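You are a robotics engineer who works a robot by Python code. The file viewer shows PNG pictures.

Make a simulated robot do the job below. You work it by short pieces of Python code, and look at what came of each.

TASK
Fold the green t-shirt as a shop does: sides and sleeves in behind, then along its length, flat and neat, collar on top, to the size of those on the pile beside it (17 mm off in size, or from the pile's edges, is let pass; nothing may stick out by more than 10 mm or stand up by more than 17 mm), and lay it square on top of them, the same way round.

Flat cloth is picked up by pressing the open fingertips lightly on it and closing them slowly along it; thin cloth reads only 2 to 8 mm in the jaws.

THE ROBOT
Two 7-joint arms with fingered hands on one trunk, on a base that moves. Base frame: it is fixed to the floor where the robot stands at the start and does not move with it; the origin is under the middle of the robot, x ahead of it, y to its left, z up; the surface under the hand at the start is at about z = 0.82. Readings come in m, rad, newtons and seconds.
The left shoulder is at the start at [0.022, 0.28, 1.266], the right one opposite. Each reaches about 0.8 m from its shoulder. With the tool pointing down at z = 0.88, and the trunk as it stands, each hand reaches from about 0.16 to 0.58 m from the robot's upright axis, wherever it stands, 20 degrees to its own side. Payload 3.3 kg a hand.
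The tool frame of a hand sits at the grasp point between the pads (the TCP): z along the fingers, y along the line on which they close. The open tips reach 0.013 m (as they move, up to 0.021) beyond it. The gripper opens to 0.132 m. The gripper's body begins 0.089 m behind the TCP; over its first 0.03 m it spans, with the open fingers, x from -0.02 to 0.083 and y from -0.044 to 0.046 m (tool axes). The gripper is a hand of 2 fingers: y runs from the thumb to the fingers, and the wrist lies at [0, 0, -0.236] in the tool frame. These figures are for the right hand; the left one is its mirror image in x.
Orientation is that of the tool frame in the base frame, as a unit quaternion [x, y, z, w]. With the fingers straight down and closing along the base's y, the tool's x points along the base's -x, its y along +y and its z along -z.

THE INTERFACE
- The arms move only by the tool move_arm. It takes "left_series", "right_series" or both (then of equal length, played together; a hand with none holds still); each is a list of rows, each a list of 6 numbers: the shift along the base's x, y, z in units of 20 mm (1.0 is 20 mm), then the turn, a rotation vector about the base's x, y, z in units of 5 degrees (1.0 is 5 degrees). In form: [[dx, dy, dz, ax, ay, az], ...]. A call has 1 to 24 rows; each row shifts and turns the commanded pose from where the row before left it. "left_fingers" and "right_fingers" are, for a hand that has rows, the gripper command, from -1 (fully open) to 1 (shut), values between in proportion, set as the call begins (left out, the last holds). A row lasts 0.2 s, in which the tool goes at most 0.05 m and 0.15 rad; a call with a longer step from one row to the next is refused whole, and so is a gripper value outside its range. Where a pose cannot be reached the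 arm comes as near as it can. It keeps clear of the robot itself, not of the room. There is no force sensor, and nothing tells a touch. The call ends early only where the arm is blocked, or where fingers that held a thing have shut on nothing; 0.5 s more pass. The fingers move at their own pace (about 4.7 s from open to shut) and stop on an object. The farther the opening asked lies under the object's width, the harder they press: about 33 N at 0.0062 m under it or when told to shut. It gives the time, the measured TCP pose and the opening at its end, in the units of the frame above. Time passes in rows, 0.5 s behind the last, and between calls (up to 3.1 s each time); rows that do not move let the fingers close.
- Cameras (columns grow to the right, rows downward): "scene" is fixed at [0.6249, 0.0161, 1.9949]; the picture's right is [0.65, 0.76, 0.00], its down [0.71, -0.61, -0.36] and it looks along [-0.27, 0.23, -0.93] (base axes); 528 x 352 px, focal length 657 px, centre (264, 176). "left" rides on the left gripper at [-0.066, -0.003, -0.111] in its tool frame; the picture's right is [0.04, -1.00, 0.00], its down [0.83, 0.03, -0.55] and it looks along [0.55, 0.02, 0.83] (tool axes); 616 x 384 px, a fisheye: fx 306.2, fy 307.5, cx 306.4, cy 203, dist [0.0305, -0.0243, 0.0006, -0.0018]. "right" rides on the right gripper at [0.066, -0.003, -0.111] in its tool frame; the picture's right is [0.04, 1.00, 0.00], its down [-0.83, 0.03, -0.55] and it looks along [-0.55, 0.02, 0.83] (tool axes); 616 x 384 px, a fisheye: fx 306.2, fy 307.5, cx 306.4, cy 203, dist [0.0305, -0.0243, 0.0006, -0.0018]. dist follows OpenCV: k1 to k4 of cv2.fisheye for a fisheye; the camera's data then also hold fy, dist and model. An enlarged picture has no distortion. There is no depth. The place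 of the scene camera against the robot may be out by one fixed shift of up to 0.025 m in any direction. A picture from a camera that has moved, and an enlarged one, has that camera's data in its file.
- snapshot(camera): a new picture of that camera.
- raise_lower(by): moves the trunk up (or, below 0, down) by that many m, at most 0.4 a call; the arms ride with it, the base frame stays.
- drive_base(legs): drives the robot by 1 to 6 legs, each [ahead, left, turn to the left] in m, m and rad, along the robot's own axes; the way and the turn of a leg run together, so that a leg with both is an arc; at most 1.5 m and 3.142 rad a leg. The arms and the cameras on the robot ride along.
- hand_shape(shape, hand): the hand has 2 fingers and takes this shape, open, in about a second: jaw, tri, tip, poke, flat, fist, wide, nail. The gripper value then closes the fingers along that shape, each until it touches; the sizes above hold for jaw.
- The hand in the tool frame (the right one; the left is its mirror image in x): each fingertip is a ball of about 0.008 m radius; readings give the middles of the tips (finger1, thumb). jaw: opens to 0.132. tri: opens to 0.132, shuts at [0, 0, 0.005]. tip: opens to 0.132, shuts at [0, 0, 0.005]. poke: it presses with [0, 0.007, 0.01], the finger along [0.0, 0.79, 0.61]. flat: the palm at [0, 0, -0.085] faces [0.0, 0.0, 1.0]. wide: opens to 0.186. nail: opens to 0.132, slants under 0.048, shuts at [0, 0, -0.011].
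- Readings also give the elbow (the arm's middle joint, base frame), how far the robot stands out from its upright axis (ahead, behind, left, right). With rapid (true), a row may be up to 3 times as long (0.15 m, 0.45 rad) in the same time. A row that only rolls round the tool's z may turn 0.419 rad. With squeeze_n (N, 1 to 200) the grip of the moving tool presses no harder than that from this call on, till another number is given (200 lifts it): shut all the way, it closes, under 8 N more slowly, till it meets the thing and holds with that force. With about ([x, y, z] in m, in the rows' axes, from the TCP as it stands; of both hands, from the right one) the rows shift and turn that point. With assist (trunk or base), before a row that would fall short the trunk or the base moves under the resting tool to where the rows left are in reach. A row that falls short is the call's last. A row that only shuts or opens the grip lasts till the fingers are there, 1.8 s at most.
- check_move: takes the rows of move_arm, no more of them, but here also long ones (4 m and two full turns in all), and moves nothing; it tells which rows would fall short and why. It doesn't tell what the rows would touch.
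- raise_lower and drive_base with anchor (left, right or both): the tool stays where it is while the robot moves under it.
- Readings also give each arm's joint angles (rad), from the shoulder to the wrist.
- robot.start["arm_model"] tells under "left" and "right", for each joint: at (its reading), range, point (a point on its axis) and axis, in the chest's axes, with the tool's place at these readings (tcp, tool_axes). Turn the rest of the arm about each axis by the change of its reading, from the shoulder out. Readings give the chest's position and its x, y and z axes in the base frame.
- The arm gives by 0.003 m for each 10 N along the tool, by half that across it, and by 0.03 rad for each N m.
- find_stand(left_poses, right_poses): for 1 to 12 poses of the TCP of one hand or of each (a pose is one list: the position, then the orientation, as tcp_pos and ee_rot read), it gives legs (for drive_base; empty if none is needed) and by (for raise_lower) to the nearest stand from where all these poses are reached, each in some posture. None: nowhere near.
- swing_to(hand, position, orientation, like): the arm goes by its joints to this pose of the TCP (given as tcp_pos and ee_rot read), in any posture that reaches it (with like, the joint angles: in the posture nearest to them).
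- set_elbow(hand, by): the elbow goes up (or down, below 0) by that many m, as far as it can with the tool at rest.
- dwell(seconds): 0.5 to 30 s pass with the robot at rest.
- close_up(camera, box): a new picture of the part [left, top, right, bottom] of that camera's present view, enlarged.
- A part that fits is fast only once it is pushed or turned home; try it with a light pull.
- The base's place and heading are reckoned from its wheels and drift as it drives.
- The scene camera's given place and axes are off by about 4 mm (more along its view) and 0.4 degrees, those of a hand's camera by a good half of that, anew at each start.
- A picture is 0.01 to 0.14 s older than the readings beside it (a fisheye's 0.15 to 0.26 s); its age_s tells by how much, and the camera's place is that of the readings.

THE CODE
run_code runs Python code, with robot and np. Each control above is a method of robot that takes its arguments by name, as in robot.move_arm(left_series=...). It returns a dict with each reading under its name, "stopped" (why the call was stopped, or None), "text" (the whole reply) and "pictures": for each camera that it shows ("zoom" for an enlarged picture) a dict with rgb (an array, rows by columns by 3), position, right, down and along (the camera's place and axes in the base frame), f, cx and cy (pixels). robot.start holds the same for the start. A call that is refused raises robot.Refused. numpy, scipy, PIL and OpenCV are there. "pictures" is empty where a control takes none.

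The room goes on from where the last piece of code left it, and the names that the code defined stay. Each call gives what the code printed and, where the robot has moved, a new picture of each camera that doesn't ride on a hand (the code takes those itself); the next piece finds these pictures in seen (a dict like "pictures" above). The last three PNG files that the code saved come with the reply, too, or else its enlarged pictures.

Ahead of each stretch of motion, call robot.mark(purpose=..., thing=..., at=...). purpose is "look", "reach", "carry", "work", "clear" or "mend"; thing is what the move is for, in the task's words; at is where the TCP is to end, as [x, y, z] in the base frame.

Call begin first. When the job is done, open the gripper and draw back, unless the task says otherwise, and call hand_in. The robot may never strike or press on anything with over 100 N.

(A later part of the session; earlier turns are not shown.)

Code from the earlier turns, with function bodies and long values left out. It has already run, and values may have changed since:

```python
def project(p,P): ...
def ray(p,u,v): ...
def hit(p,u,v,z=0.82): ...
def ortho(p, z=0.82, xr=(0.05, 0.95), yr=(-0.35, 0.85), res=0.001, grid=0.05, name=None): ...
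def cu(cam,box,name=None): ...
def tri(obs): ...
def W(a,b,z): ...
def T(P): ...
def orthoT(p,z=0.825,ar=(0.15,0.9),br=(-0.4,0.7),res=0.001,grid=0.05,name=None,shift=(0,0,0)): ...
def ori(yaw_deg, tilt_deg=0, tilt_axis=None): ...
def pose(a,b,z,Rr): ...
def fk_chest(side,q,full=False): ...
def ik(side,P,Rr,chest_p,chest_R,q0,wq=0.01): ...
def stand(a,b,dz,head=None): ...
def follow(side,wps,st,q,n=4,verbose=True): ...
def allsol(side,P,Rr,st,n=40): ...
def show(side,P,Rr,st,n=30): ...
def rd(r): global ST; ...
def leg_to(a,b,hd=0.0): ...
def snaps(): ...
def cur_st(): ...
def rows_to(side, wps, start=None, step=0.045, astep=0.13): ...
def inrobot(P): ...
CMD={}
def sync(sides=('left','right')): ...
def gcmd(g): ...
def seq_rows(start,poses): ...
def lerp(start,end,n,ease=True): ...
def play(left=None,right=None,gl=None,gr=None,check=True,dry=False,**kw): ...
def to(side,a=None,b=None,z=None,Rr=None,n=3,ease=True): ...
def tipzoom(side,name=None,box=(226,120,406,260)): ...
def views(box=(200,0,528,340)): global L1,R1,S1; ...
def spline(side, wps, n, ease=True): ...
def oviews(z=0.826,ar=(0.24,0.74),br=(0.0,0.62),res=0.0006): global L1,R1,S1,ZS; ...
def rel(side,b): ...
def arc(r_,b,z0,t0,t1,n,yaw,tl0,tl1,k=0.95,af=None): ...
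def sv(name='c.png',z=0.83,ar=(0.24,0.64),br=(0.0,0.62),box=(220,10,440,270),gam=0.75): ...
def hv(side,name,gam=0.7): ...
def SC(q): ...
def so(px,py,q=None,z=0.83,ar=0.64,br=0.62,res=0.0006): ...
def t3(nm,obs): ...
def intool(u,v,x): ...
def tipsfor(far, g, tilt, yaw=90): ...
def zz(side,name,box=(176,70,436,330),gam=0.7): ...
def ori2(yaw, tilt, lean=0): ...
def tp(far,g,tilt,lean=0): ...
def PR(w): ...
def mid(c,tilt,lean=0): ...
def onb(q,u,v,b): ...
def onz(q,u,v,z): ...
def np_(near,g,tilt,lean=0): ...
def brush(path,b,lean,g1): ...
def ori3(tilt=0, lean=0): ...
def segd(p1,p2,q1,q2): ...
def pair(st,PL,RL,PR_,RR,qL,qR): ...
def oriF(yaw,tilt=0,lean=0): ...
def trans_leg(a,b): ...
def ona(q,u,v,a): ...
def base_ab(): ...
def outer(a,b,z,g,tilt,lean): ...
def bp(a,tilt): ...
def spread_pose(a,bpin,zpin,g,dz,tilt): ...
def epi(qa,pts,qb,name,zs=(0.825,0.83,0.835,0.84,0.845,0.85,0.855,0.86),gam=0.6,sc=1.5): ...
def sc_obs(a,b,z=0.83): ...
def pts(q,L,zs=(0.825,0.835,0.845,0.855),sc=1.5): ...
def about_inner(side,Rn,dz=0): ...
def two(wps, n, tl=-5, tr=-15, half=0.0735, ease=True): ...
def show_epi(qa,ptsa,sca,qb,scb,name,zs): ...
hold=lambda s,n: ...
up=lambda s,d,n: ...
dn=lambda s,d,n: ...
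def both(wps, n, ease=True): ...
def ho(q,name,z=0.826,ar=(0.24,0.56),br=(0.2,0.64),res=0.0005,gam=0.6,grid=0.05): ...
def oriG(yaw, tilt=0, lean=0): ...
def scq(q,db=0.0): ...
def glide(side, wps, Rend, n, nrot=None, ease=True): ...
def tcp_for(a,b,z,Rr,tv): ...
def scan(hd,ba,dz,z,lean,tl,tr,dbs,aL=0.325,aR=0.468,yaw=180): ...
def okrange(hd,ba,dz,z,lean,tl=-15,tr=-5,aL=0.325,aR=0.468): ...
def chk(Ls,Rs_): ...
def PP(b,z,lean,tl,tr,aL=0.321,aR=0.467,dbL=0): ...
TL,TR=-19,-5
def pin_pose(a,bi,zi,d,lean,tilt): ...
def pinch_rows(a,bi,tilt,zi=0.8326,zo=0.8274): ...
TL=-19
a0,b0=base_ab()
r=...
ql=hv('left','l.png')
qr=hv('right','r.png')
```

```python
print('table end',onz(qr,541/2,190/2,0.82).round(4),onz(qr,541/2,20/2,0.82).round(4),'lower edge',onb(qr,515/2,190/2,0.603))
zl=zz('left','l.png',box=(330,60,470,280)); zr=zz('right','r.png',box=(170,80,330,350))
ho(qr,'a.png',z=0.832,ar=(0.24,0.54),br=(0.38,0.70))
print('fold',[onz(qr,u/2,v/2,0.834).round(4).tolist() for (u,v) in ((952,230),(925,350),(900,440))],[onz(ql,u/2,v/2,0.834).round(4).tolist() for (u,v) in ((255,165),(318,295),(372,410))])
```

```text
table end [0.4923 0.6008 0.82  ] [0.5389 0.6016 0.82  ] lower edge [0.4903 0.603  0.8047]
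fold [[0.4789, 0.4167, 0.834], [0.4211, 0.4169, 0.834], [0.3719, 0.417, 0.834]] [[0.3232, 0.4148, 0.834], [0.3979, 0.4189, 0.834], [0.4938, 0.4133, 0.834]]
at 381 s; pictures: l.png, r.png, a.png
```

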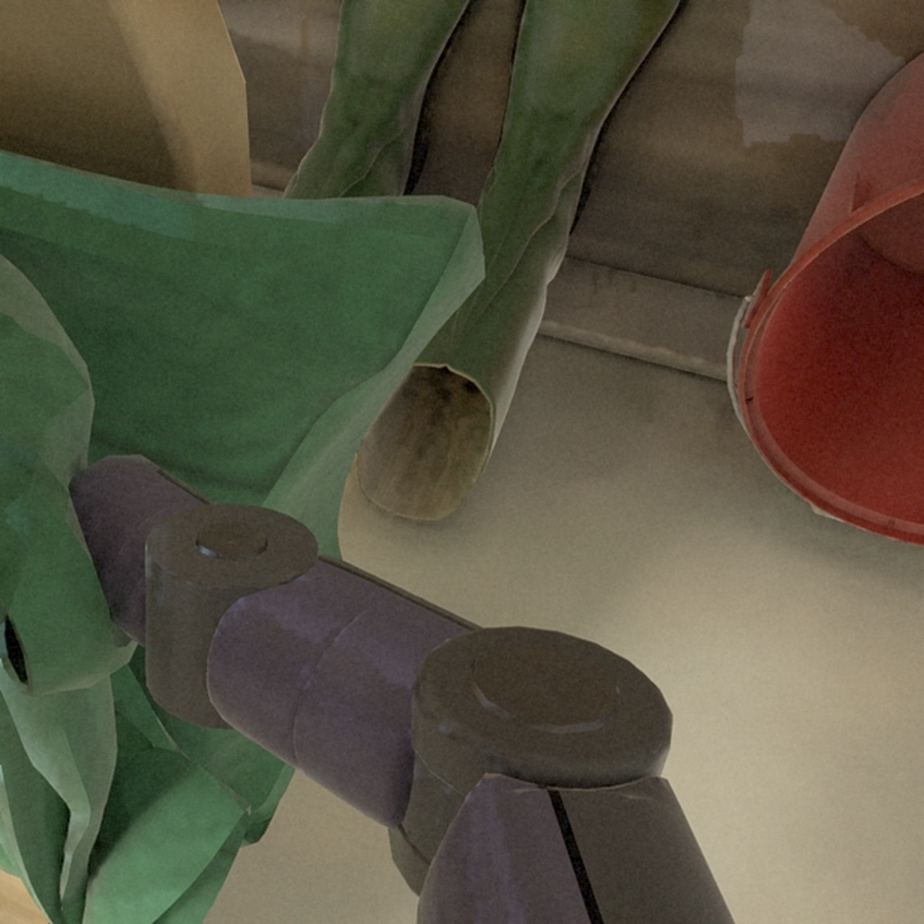

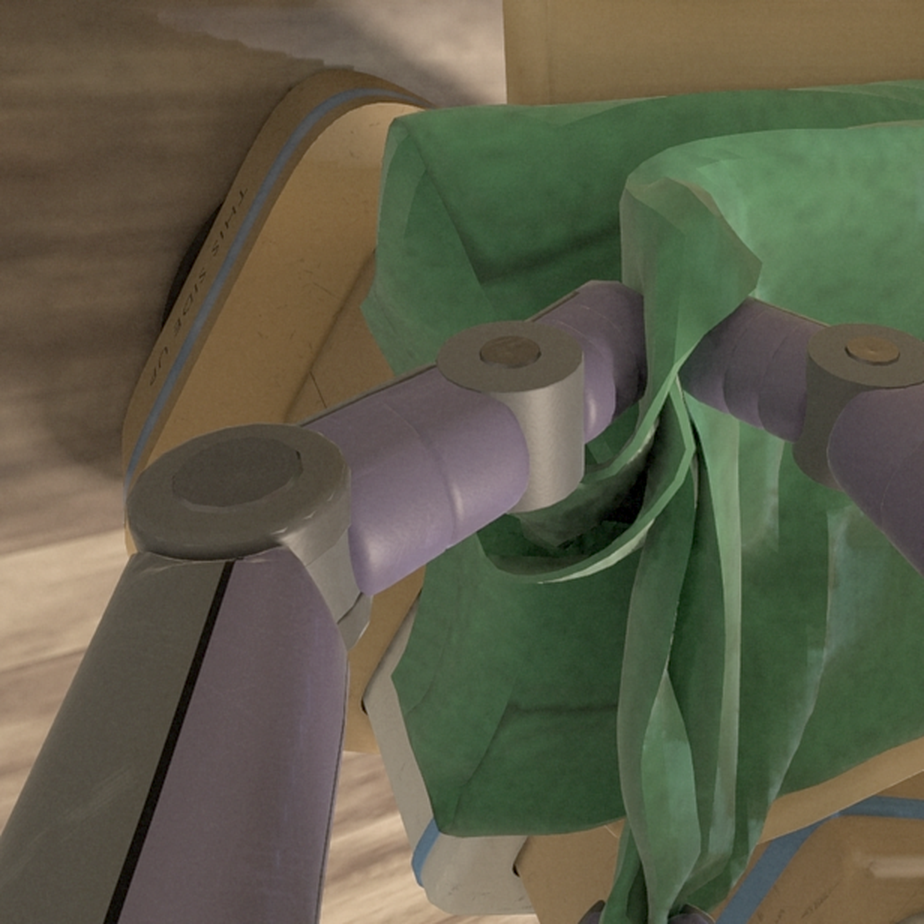

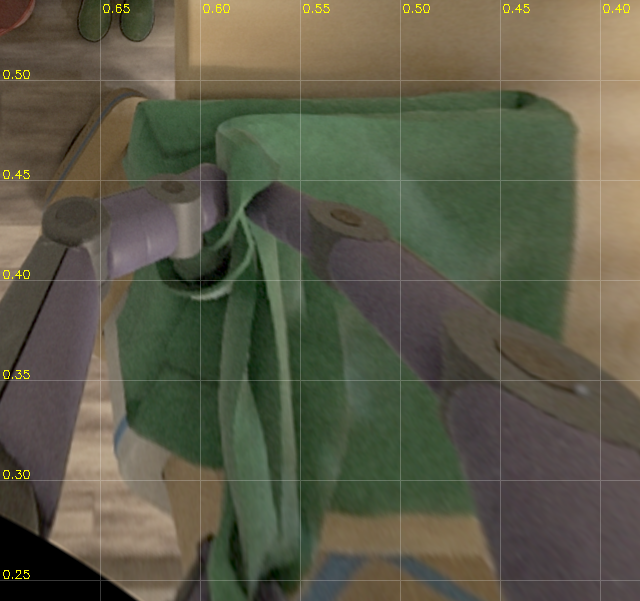

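```python
robot.mark(purpose='work',thing='lay the hem of the green t-shirt on its shoulders',at=W(0.465,0.621,0.852).tolist())
RL0=oriF(180,TL,-31); RR0=oriF(180,TR,-31)
r=play(glide('left',[(0.3175,0.616,0.866),(0.3175,0.621,0.852)],RL0,4),glide('right',[(0.465,0.616,0.866),(0.465,0.621,0.852)],RR0,4))
ql=hv('left','l.png'); qr=hv('right','r.png'); q=sv('c.png',z=0.838,ar=(0.22,0.62),br=(0.3,0.70))
```

```text
left abz [0.3173 0.6224 0.8513] gap 0.0 z-> [ 0.33 -0.49 -0.81] y-> [-0.   -0.86  0.51] q [ 1.31 -0.04 -1.63  1.39 -0.95  0.08  0.46] elbow [0.02 0.82 1.13]
right abz [0.4641 0.6229 0.8523] gap 0.0 z-> [ 0.08 -0.51 -0.86] y-> [ 0.   -0.86  0.51] q [ 1.7  -0.18 -2.56  1.01 -1.32  0.82 -1.18] elbow [0.41 0.58 1.22]
base [0.0587 0.4374] head 57.63 chest [0.068 0.446 1.211] t 381.9
  left meas-cmd [-0.0002  0.0014 -0.0007] tips [[0.3191, 0.6097, 0.8535], [0.3185, 0.6228, 0.8451]] tool [[0.0001, 0.012, 0.005], [-0.0006, -0.0035, 0.0052]]
  right meas-cmd [-0.0009  0.0019  0.0003] tips [[0.4642, 0.6118, 0.8532], [0.4642, 0.626, 0.8451]] tool [[-0.0003, 0.01, 0.0049], [-0.0002, -0.0064, 0.0046]]
at 383 s; pictures: scene, l.png, r.png, c.png
```

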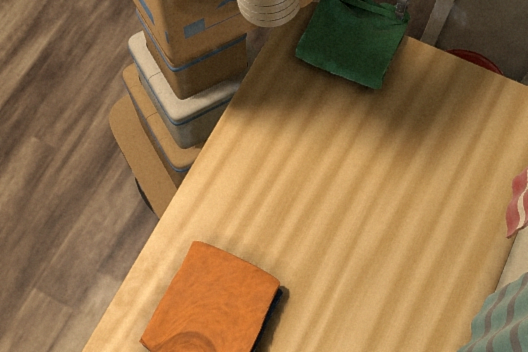

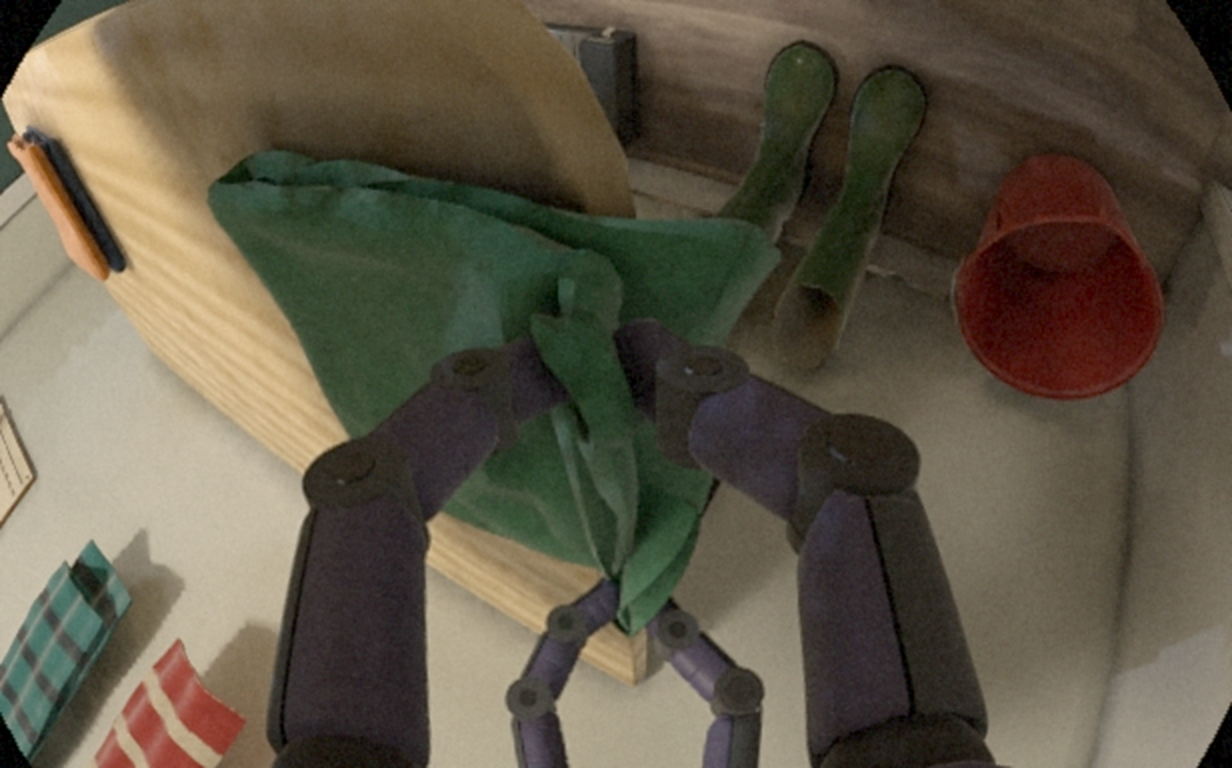

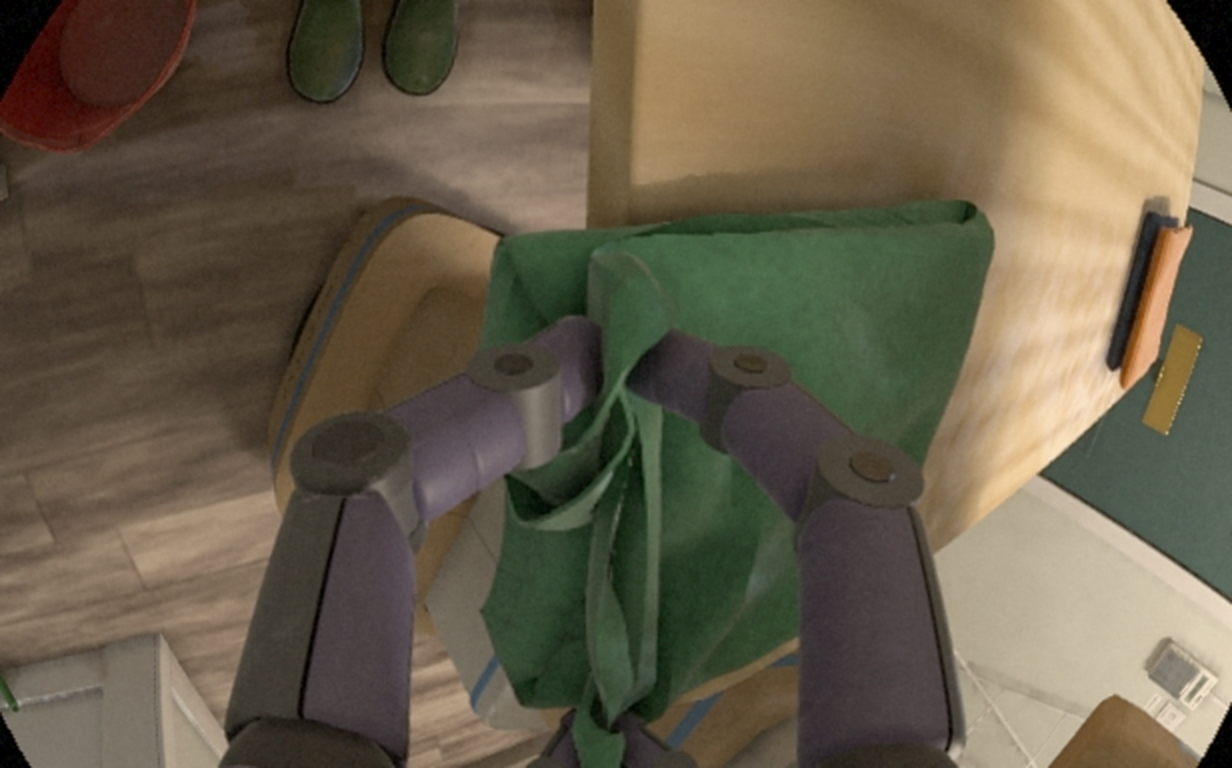

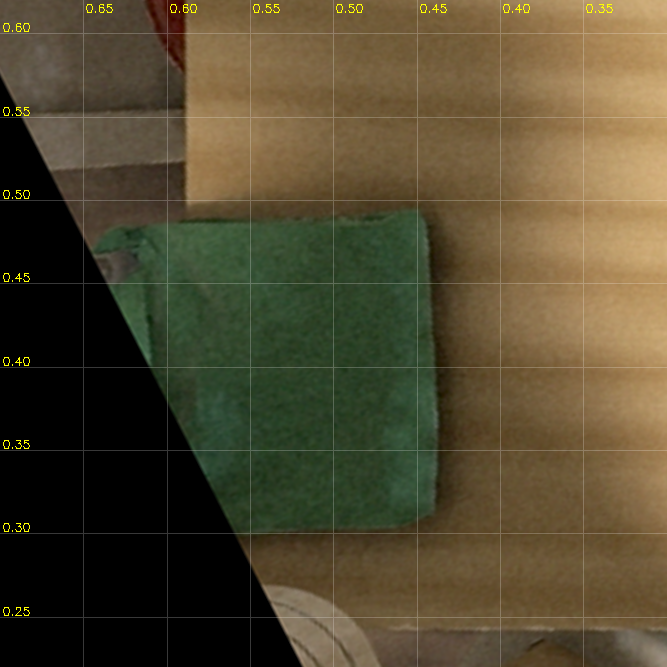

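```python
zl0,zr0=zl,zr
zl=zz('left','l.png',box=(250,70,430,330),gam=0.55); zr=zz('right','r.png',box=(210,90,370,384),gam=0.55)
t3('near corner',[(ql,768/2,236/2),(qr,527/2,704/2)])
for z in (0.81,0.82,0.83): print(z,'far',onz(qr,503/2,238/2,z).round(3),'prev',onz(zr0,397/1.5,118/1.5,z).round(3),'near',onz(ql,772/2,240/2,z).round(3),'prev',onz(zl0,475/1.5,210/1.5,z).round(3))
print('end',onz(qr,633/2,180/2,0.82).round(4),onb(qr,588/2,200/2,0.603))
```

```text
near corner [0.3012 0.6361 0.812 ] [0.0035 0.0035]
0.81 far [0.485 0.631 0.81 ] prev [0.485 0.625 0.81 ] near [0.302 0.64  0.81 ] prev [0.305 0.634 0.81 ]
0.82 far [0.487 0.635 0.82 ] prev [0.487 0.628 0.82 ] near [0.295 0.643 0.82 ] prev [0.298 0.635 0.82 ]
0.83 far [0.49  0.639 0.83 ] prev [0.489 0.63  0.83 ] near [0.287 0.645 0.83 ] prev [0.292 0.636 0.83 ]
end [0.4993 0.6002 0.82  ] [0.4914 0.603  0.8025]
at 383 s; pictures: l.png, r.png
```

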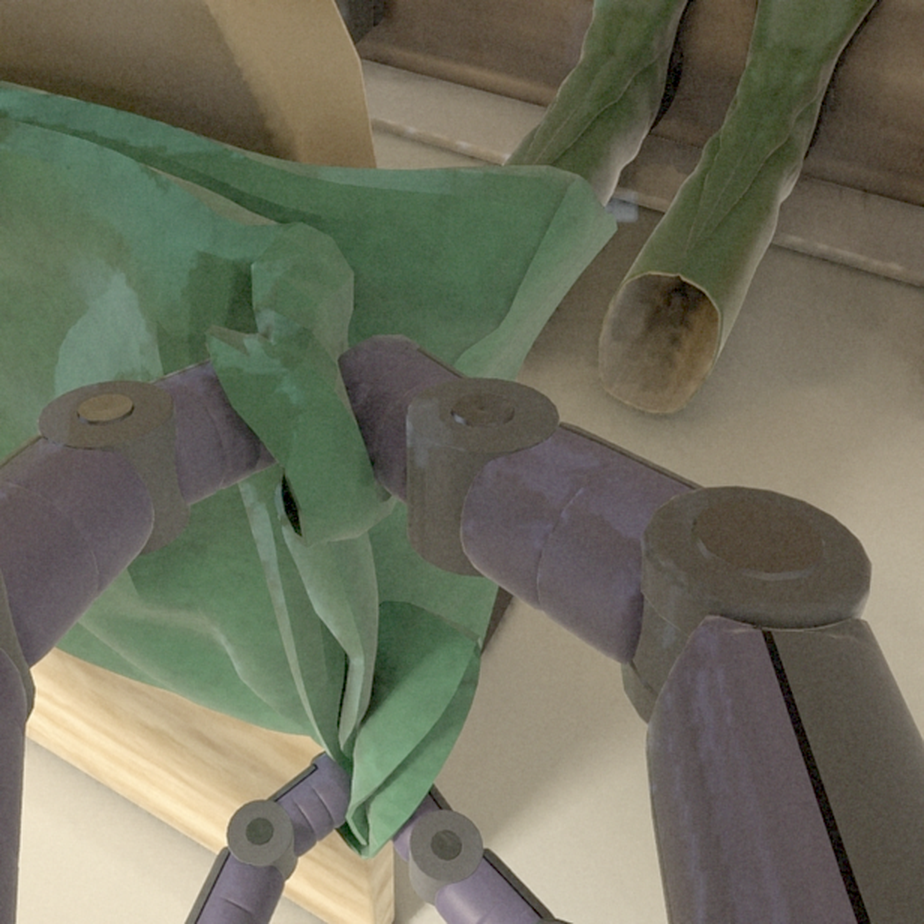

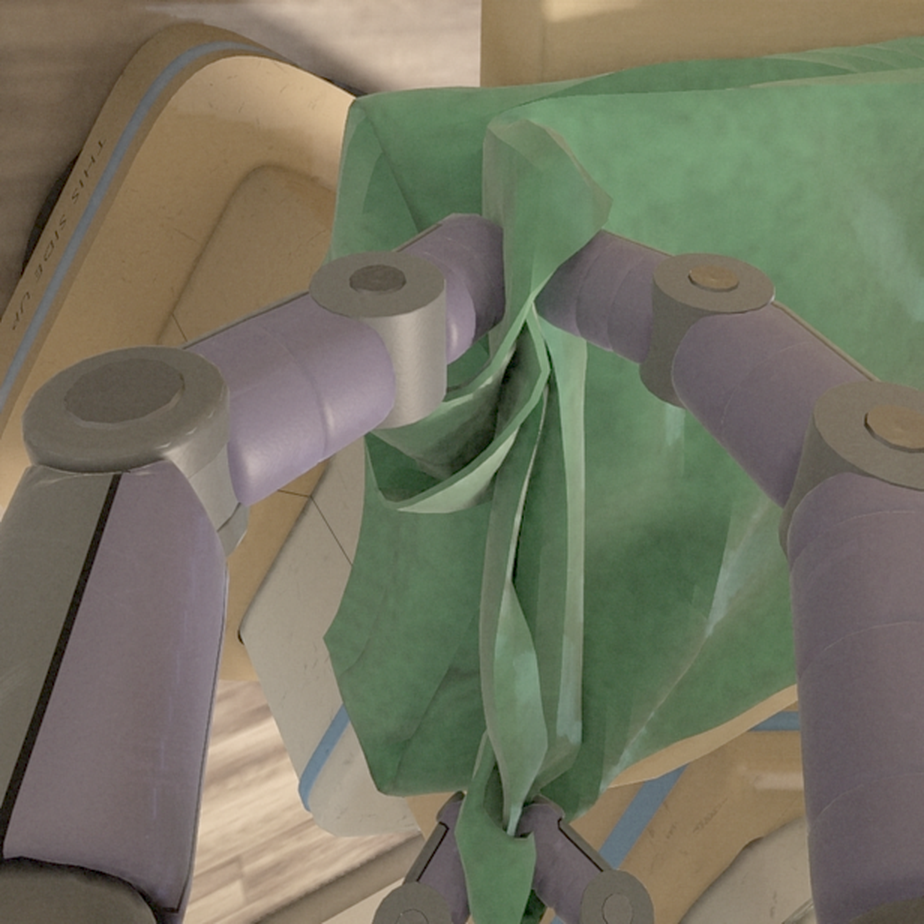

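```python
a0,b0=base_ab()
r=robot.drive_base(legs=[trans_leg(0.068,0.540)],anchor='both'); rd(r); sync()
for s in('left','right'): print(T(CMD[s][0]))
if not r['stopped']:
    robot.mark(purpose='clear',thing='hem corners of the green t-shirt',at=W(0.465,0.634,0.846).tolist())
    tL=T(CMD['left'][0]); tR=T(CMD['right'][0])
    r=play(glide('left',[(tL[0],tL[1]+0.013,tL[2]-0.005)],oriF(180,TL,-33),5,ease=False),glide('right',[(tR[0],tR[1]+0.013,tR[2]-0.005)],oriF(180,TR,-33),5,ease=False),gl=0.030,gr=0.030)
zl=zz('left','l.png',box=(230,70,430,330),gam=0.55); zr=zz('right','r.png',box=(210,90,390,384),gam=0.55); q=sv('c.png',z=0.838,ar=(0.22,0.62),br=(0.3,0.70))
```

```text
left abz [0.3167 0.6197 0.8522] gap 0.0 z-> [ 0.33 -0.49 -0.81] y-> [-0.   -0.86  0.51] q [ 1.23 -0.18 -1.63  1.56 -0.96 -0.16  0.67] elbow [0.06 0.89 1.11]
right abz [0.4641 0.6201 0.8523] gap 0.0 z-> [ 0.09 -0.51 -0.86] y-> [ 0.01 -0.86  0.51] q [ 1.76  0.22 -2.27  1.73 -1.33  0.41 -0.81] elbow [0.51 0.63 1.24]
base [0.0705 0.5384] head 57.4 chest [0.077 0.545 1.211] t 385.3
[0.31672249 0.61966243 0.8522    ]
[0.46409943 0.62006981 0.8523    ]
left abz [0.3162 0.6327 0.8473] gap 0.018 z-> [ 0.32 -0.51 -0.8 ] y-> [ 0.   -0.84  0.54] q [ 1.22 -0.14 -1.62  1.53 -0.94 -0.11  0.62] elbow [0.05 0.9  1.1 ]
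right abz [0.464  0.6337 0.8476] gap 0.0317 z-> [ 0.09 -0.54 -0.84] y-> [ 0.   -0.84  0.54] q [ 1.76  0.12 -2.35  1.6  -1.29  0.51 -0.86] elbow [0.49 0.65 1.24]
base [0.0705 0.5382] head 57.4 chest [0.077 0.546 1.21 ] t 388.0
  left meas-cmd [-0.0005  0.0001  0.0001] tips [[0.3178, 0.6192, 0.8518], [0.3173, 0.645, 0.8349]] tool [[0.0003, 0.0138, 0.0038], [-0.0002, -0.017, 0.0039]]
  right meas-cmd [-0.0001  0.0007  0.0003] tips [[0.4644, 0.6115, 0.8564], [0.464, 0.6508, 0.8317]] tool [[-0.0001, 0.0234, 0.0047], [-0.0003, -0.023, 0.0041]]
at 388 s; pictures: scene, l.png, r.png, c.png
```

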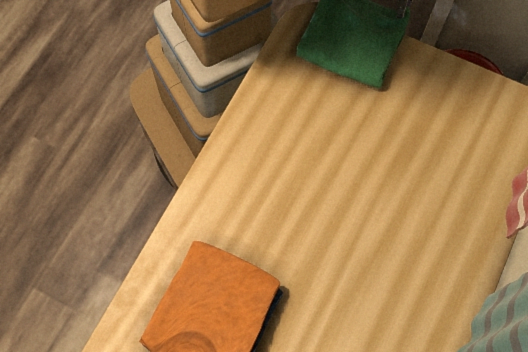

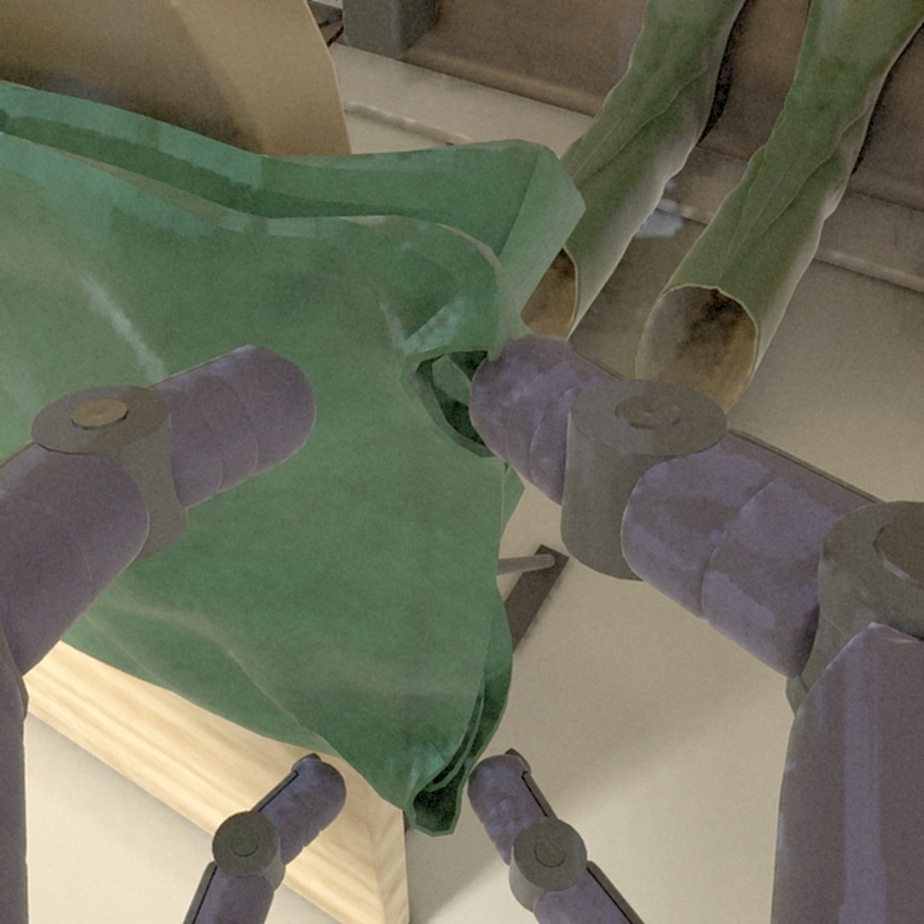

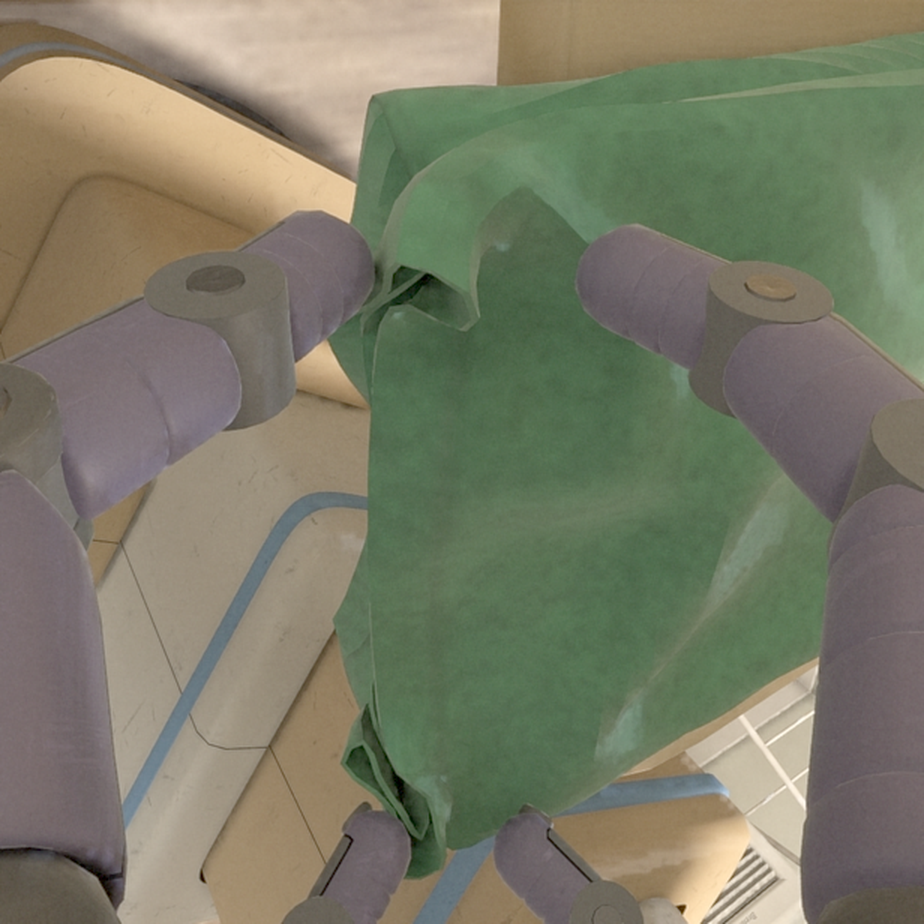

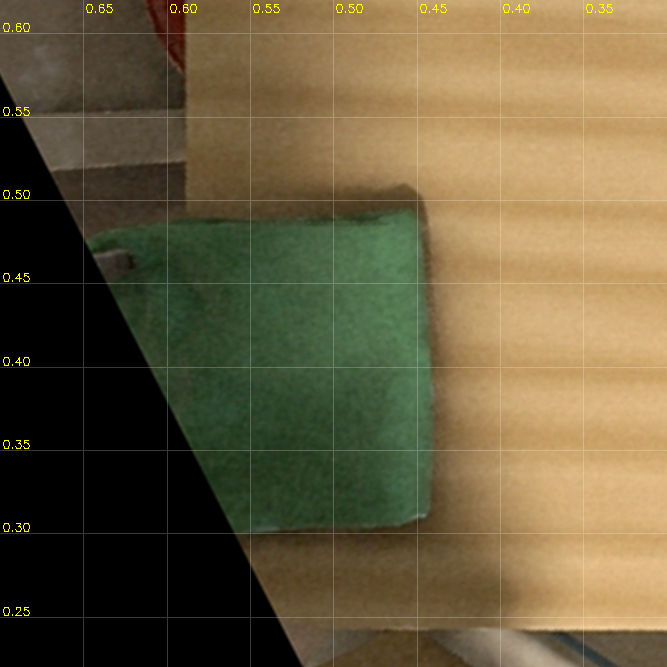

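```python
robot.mark(purpose='clear',thing='hem corners of the green t-shirt',at=W(0.467,0.648,0.846).tolist())
r=play(glide('left',[(0.317,0.648,0.846)],oriF(180,TL,-37),7),glide('right',[(0.467,0.648,0.846)],oriF(180,TR,-37),7),gl=0.07,gr=0.07)
zl=zz('left','l.png',box=(210,70,430,330),gam=0.55); zr=zz('right','r.png',box=(200,80,420,384),gam=0.55); q=sv('c.png',z=0.838,ar=(0.22,0.62),br=(0.3,0.70))
```

```text
left abz [0.3169 0.6486 0.846 ] gap 0.0689 z-> [ 0.33 -0.57 -0.76] y-> [ 0.  -0.8  0.6] q [ 1.2  -0.08 -1.61  1.48 -0.91 -0.01  0.55] elbow [0.03 0.91 1.1 ]
right abz [0.4664 0.6495 0.8466] gap 0.0691 z-> [ 0.09 -0.6  -0.79] y-> [ 0.  -0.8  0.6] q [ 1.72 -0.01 -2.43  1.37 -1.34  0.65 -1.  ] elbow [0.46 0.66 1.23]
base [0.0705 0.5382] head 57.4 chest [0.077 0.546 1.21 ] t 390.2
  left meas-cmd [-0.0001  0.0006  0.    ] tips [[0.3184, 0.6122, 0.8667], [0.3186, 0.6805, 0.8159]] tool [[-0.0004, 0.0416, 0.0055], [0.0, -0.0435, 0.0052]]
  right meas-cmd [-0.0006  0.0015  0.0006] tips [[0.4667, 0.612, 0.8682], [0.4674, 0.6813, 0.8182]] tool [[-0.0002, 0.0429, 0.0054], [0.0007, -0.0425, 0.0035]]
at 390 s; pictures: scene, l.png, r.png, c.png
```

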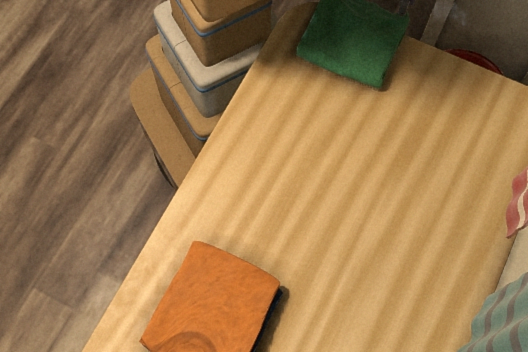

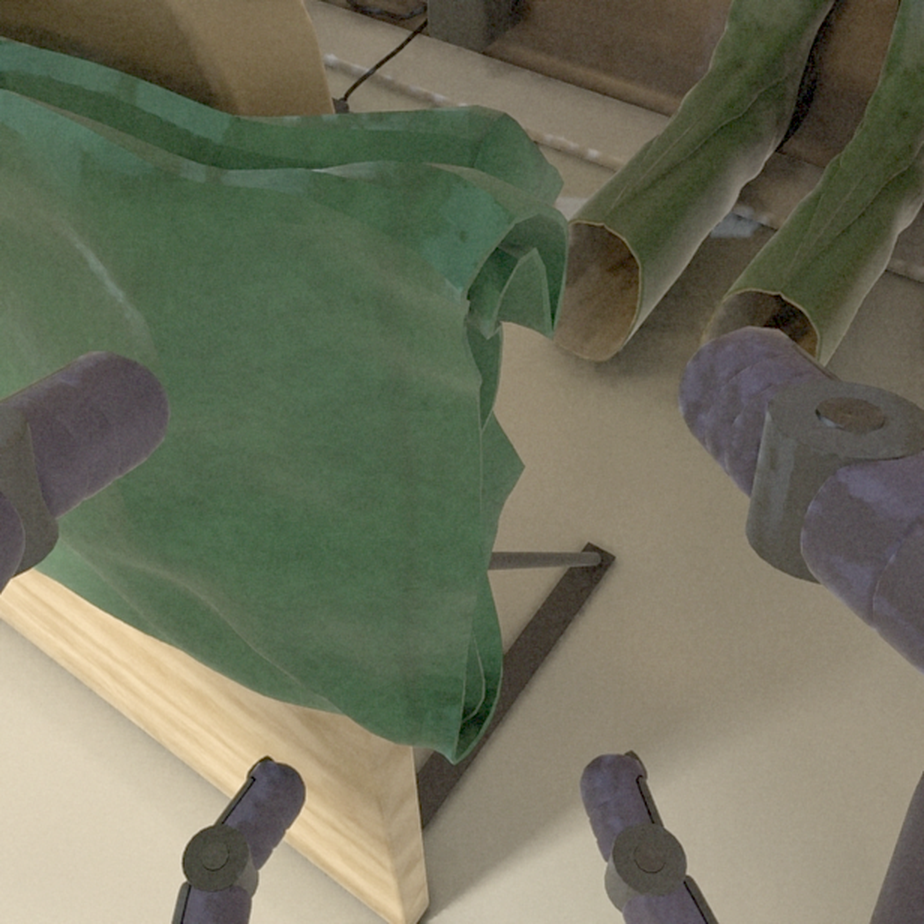

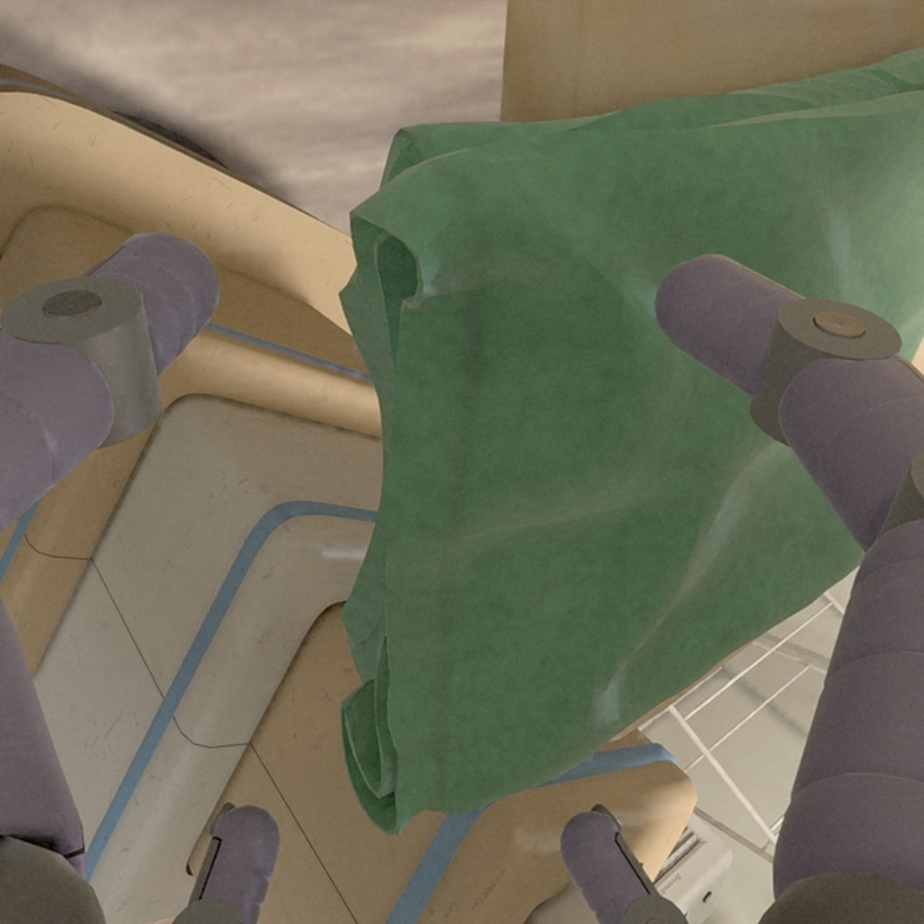

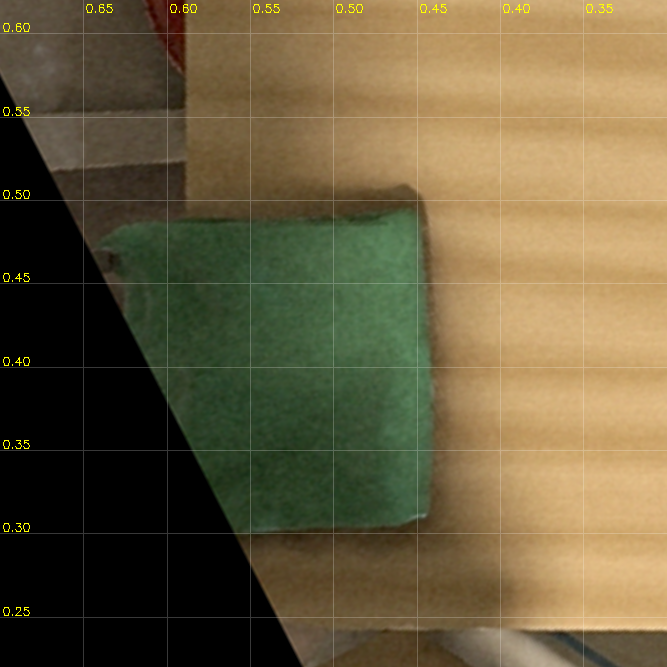

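```python
print(zl['rgb'].shape,zr['rgb'].shape)
def tt(nm,l,r_): t3(nm,[(zl,l[0]/1.5,l[1]/1.5),(zr,r_[0]/1.5,r_[1]/1.5)])
tt('far tip',(523,466),(341,293)); tt('far hem corner',(455,762),(352,213)); tt('near hem flap pt',(553,338),(343,703)); tt('near hem corner',(530,207),(392,833))
tt('near kink',(467,297),(398,770)); tt('far kink',(462,705),(420,300))
epi(zr,[(343,607),(402,129),(387,500),(387,640),(352,213)],zl,'a.png',zs=(0.77,0.78,0.79,0.80,0.81,0.82,0.83,0.84))
epi(zl,[(562,185),(505,113),(483,480),(440,165)],zr,'b.png',zs=(0.77,0.78,0.79,0.80,0.81,0.82,0.83,0.84))
print('end top',onz(zr,577/1.5,60/1.5,0.82).round(4),'bottom',onb(zr,503/1.5,60/1.5,0.602))
```

```text
(616, 616, 3) (616, 616, 3)
far tip [0.4325 0.6219 0.7634] [0.0002 0.0002]
far hem corner [0.4775 0.6496 0.8269] [0.0055 0.0055]
near hem flap pt [0.3334 0.6486 0.8058] [0.0004 0.0004]
near hem corner [0.2963 0.6479 0.823 ] [0.003 0.003]
near kink [0.3166 0.6411 0.8212] [0.0001 0.0001]
far kink [0.458  0.6407 0.823 ] [0.0014 0.0014]
0 [(0.77, [0.327, 0.628]), (0.79, [0.35, 0.639]), (0.81, [0.374, 0.65]), (0.83, [0.397, 0.662])]
1 [(0.77, [0.476, 0.607]), (0.79, [0.481, 0.621]), (0.81, [0.487, 0.635]), (0.83, [0.492, 0.649])]
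2 [(0.77, [0.362, 0.611]), (0.79, [0.381, 0.624]), (0.81, [0.401, 0.638]), (0.83, [0.42, 0.651])]
3 [(0.77, [0.301, 0.611]), (0.79, [0.328, 0.624]), (0.81, [0.354, 0.638]), (0.83, [0.38, 0.651])]
4 [(0.77, [0.457, 0.622]), (0.79, [0.464, 0.634]), (0.81, [0.472, 0.646]), (0.83, [0.48, 0.658])]
0 [(0.77, [0.333, 0.628]), (0.79, [0.317, 0.639]), (0.81, [0.3, 0.649]), (0.83, [0.284, 0.659])]
1 [(0.77, [0.322, 0.615]), (0.79, [0.308, 0.627]), (0.81, [0.293, 0.639]), (0.83, [0.278, 0.651])]
2 [(0.77, [0.438, 0.613]), (0.79, [0.407, 0.626]), (0.81, [0.376, 0.638]), (0.83, [0.345, 0.65])]
3 [(0.77, [0.34, 0.6]), (0.79, [0.322, 0.614]), (0.81, [0.305, 0.628]), (0.83, [0.288, 0.643])]
end top [0.4983 0.6003 0.82  ] bottom [0.4957 0.602  0.8001]
at 390 s; pictures: a.png, b.png
```

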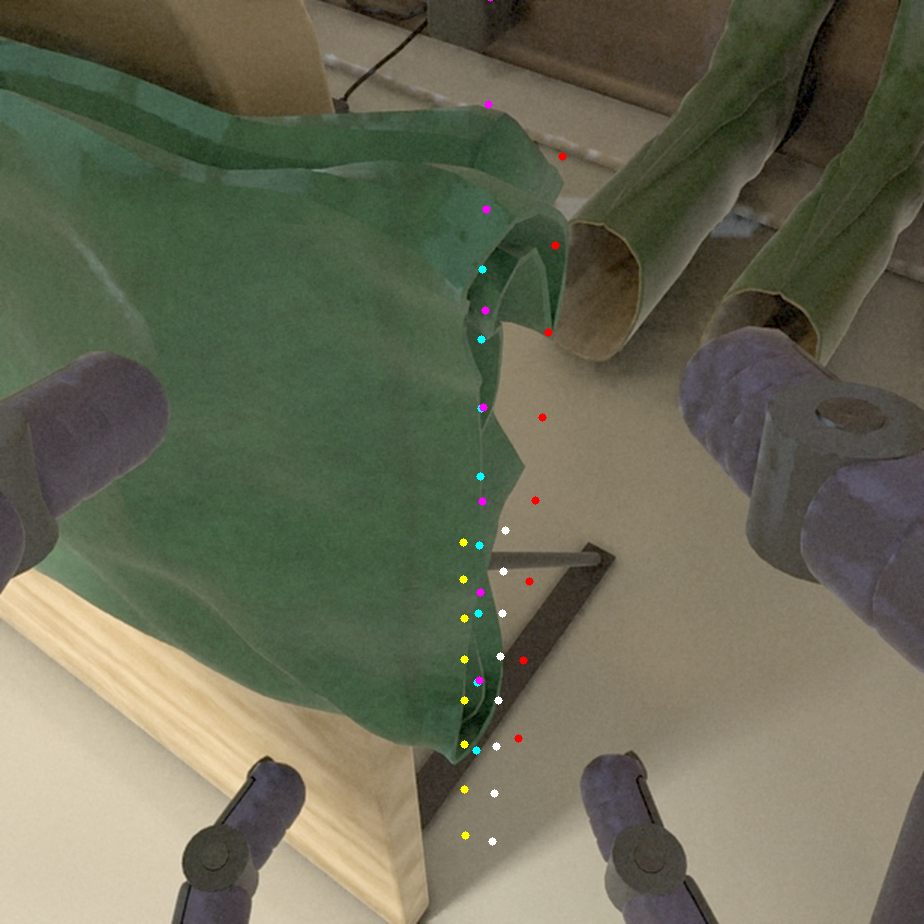

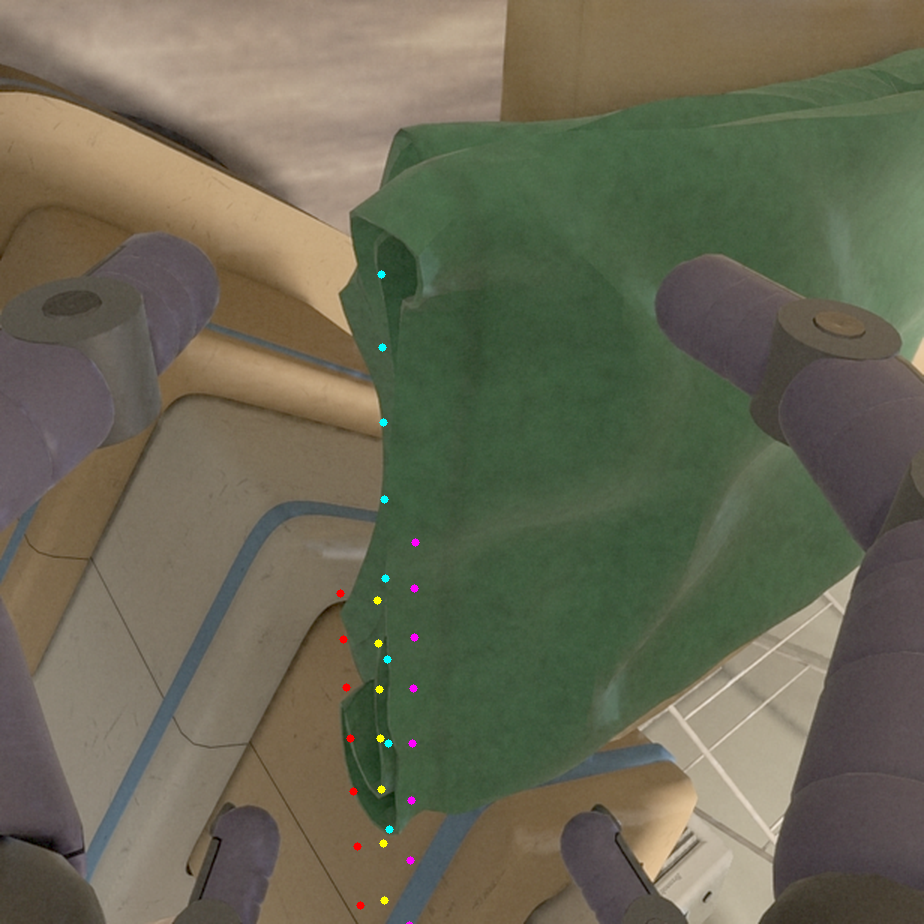

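```python
def up_pose(a,b,z,d,lean,tilt):   # upper tip (finger1) at (a,b,z)
    Rr=oriF(180,tilt,lean); return (W(a,b,z)-Rr.apply([0,d/2,0.005]),Rr)
def lo_pose(a,b,z,d,lean,tilt):   # lower tip (thumb) at (a,b,z)
    Rr=oriF(180,tilt,lean); return (W(a,b,z)-Rr.apply([0,-d/2,0.0045]),Rr)
def wp(p): return (*T(p[0]),p[1])
aL,aR=0.321,0.466; d=0.116
robot.mark(purpose='work',thing='draw the folded green t-shirt back from the table end',at=up_pose(aR,0.563,0.8358,d,-38,TR)[0].tolist())
L=spline('left',[wp(up_pose(aL,0.585,0.862,d,-38,TL)),wp(up_pose(aL,0.578,0.8358,d,-38,TL))],8)
R=spline('right',[wp(up_pose(aR,0.585,0.862,d,-38,TR)),wp(up_pose(aR,0.578,0.8358,d,-38,TR))],8)
r=play(L,R,gl=0.10,gr=0.10,squeeze_n=1)
zl=zz('left','l.png',box=(150,60,450,340),gam=0.55); zr=zz('right','r.png',box=(170,70,470,384),gam=0.55)
```

```text
left abz [0.3193 0.6268 0.8039] gap 0.1001 z-> [ 0.33 -0.58 -0.75] y-> [ 0.   -0.79  0.61] q [ 1.1  -0.13 -1.68  1.37 -0.83 -0.02  0.45] elbow [0.04 0.88 1.07]
right abz [0.4654 0.6281 0.8047] gap 0.0977 z-> [ 0.09 -0.61 -0.78] y-> [-0.   -0.79  0.62] q [ 1.61  0.01 -2.46  1.36 -1.29  0.57 -0.97] elbow [0.47 0.66 1.2 ]
base [0.0705 0.5382] head 57.4 chest [0.077 0.546 1.21 ] t 392.2
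  left meas-cmd [-0.      0.0002  0.0001] tips [[0.3207, 0.5775, 0.8363], [0.3197, 0.6701, 0.7641]] tool [[-0.0002, 0.0588, 0.0049], [-0.0012, -0.0586, 0.0047]]
  right meas-cmd [-0.0001  0.0013  0.0007] tips [[0.4658, 0.5783, 0.8369], [0.4656, 0.6709, 0.765]] tool [[0.0, 0.059, 0.0053], [-0.0004, -0.0582, 0.0049]]
at 393 s; pictures: scene, l.png, r.png
```

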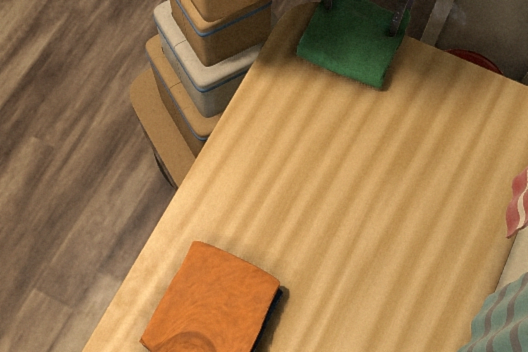

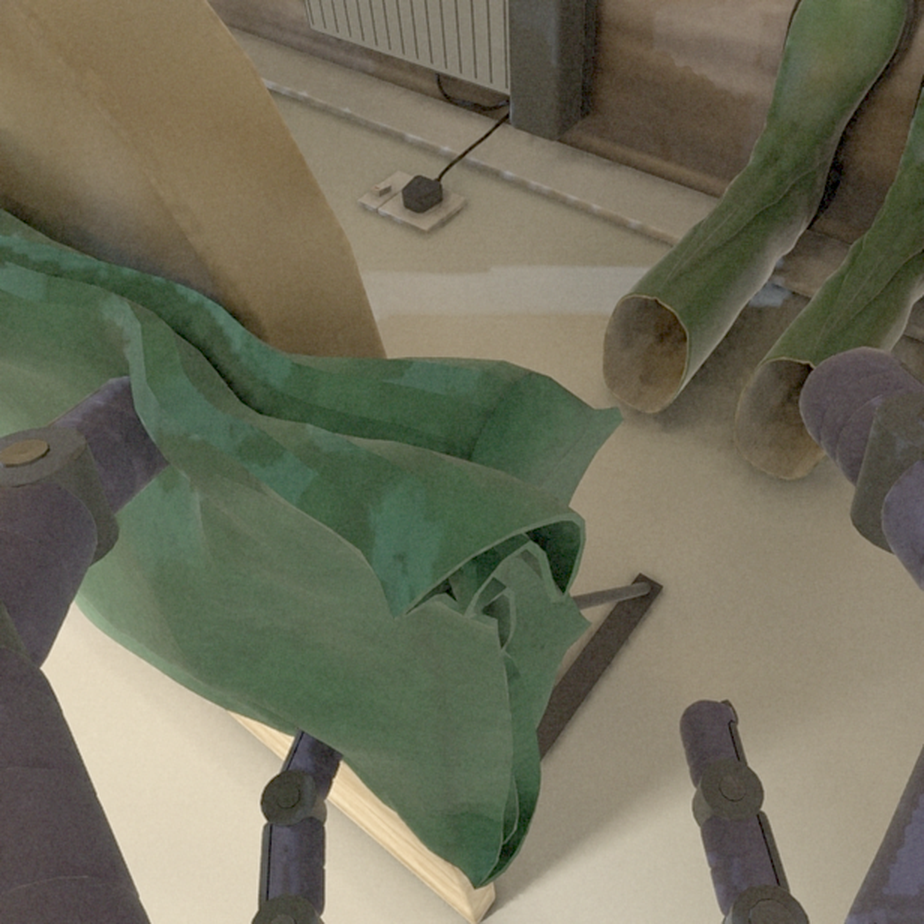

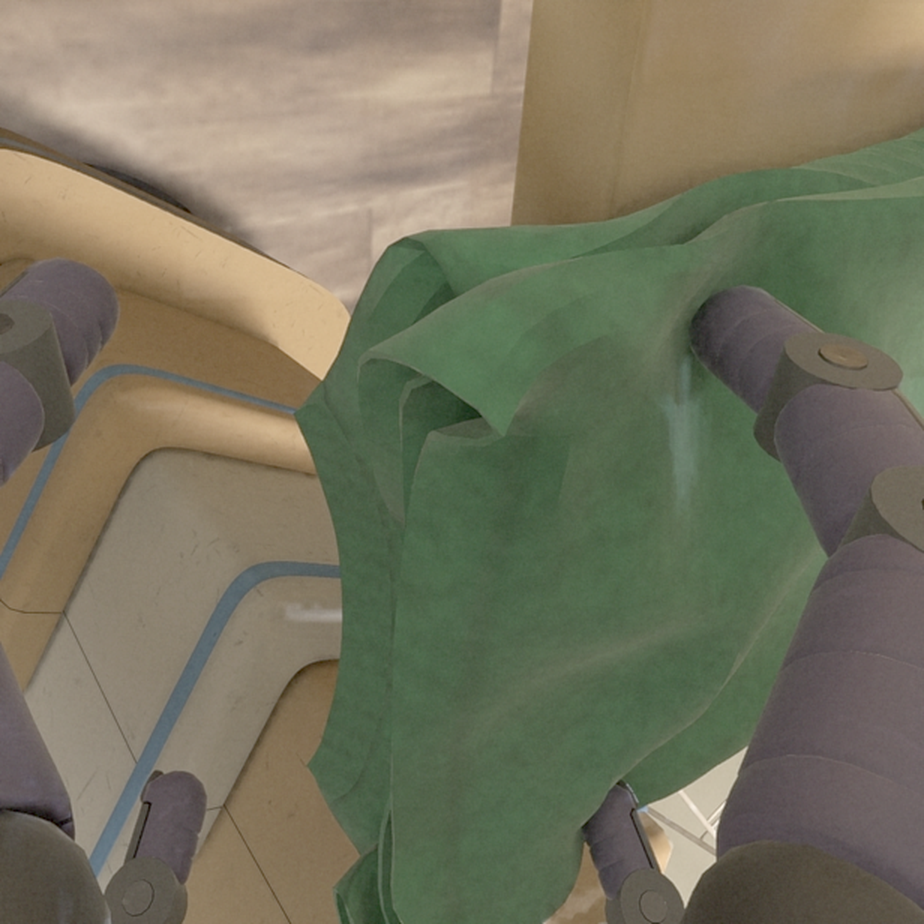

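```python
L=spline('left',[wp(up_pose(aL,0.577,0.8345,d,-38,TL)),wp(up_pose(aL,0.561,0.8345,d,-38,TL))],5)
R=spline('right',[wp(up_pose(aR,0.577,0.8345,d,-38,TR)),wp(up_pose(aR,0.563,0.8345,d,-38,TR))],5)
r=play(L,R)
zl=zz('left','l.png',box=(150,60,450,340),gam=0.55); zr=zz('right','r.png',box=(170,70,470,384),gam=0.55); q=sv('c.png',z=0.838,ar=(0.22,0.62),br=(0.3,0.70))
```

```text
left abz [0.319  0.6099 0.8026] gap 0.101 z-> [ 0.32 -0.58 -0.74] y-> [-0.   -0.79  0.62] q [ 1.08 -0.16 -1.69  1.37 -0.82 -0.05  0.46] elbow [0.04 0.88 1.07]
right abz [0.465  0.6134 0.8038] gap 0.1006 z-> [ 0.09 -0.61 -0.78] y-> [-0.   -0.79  0.62] q [ 1.62  0.06 -2.44  1.44 -1.28  0.52 -0.92] elbow [0.48 0.65 1.2 ]
base [0.0705 0.5382] head 57.4 chest [0.077 0.546 1.21 ] t 394.2
  left meas-cmd [-0.0004  0.0003  0.0001] tips [[0.3204, 0.5607, 0.8352], [0.3194, 0.653, 0.7626]] tool [[-0.0002, 0.0588, 0.0049], [-0.0012, -0.0586, 0.0047]]
  right meas-cmd [-0.0005  0.0016  0.0011] tips [[0.4654, 0.5637, 0.836], [0.4653, 0.6566, 0.7649]] tool [[0.0, 0.059, 0.0053], [-0.0002, -0.058, 0.0041]]
at 394 s; pictures: scene, l.png, r.png, c.png
```

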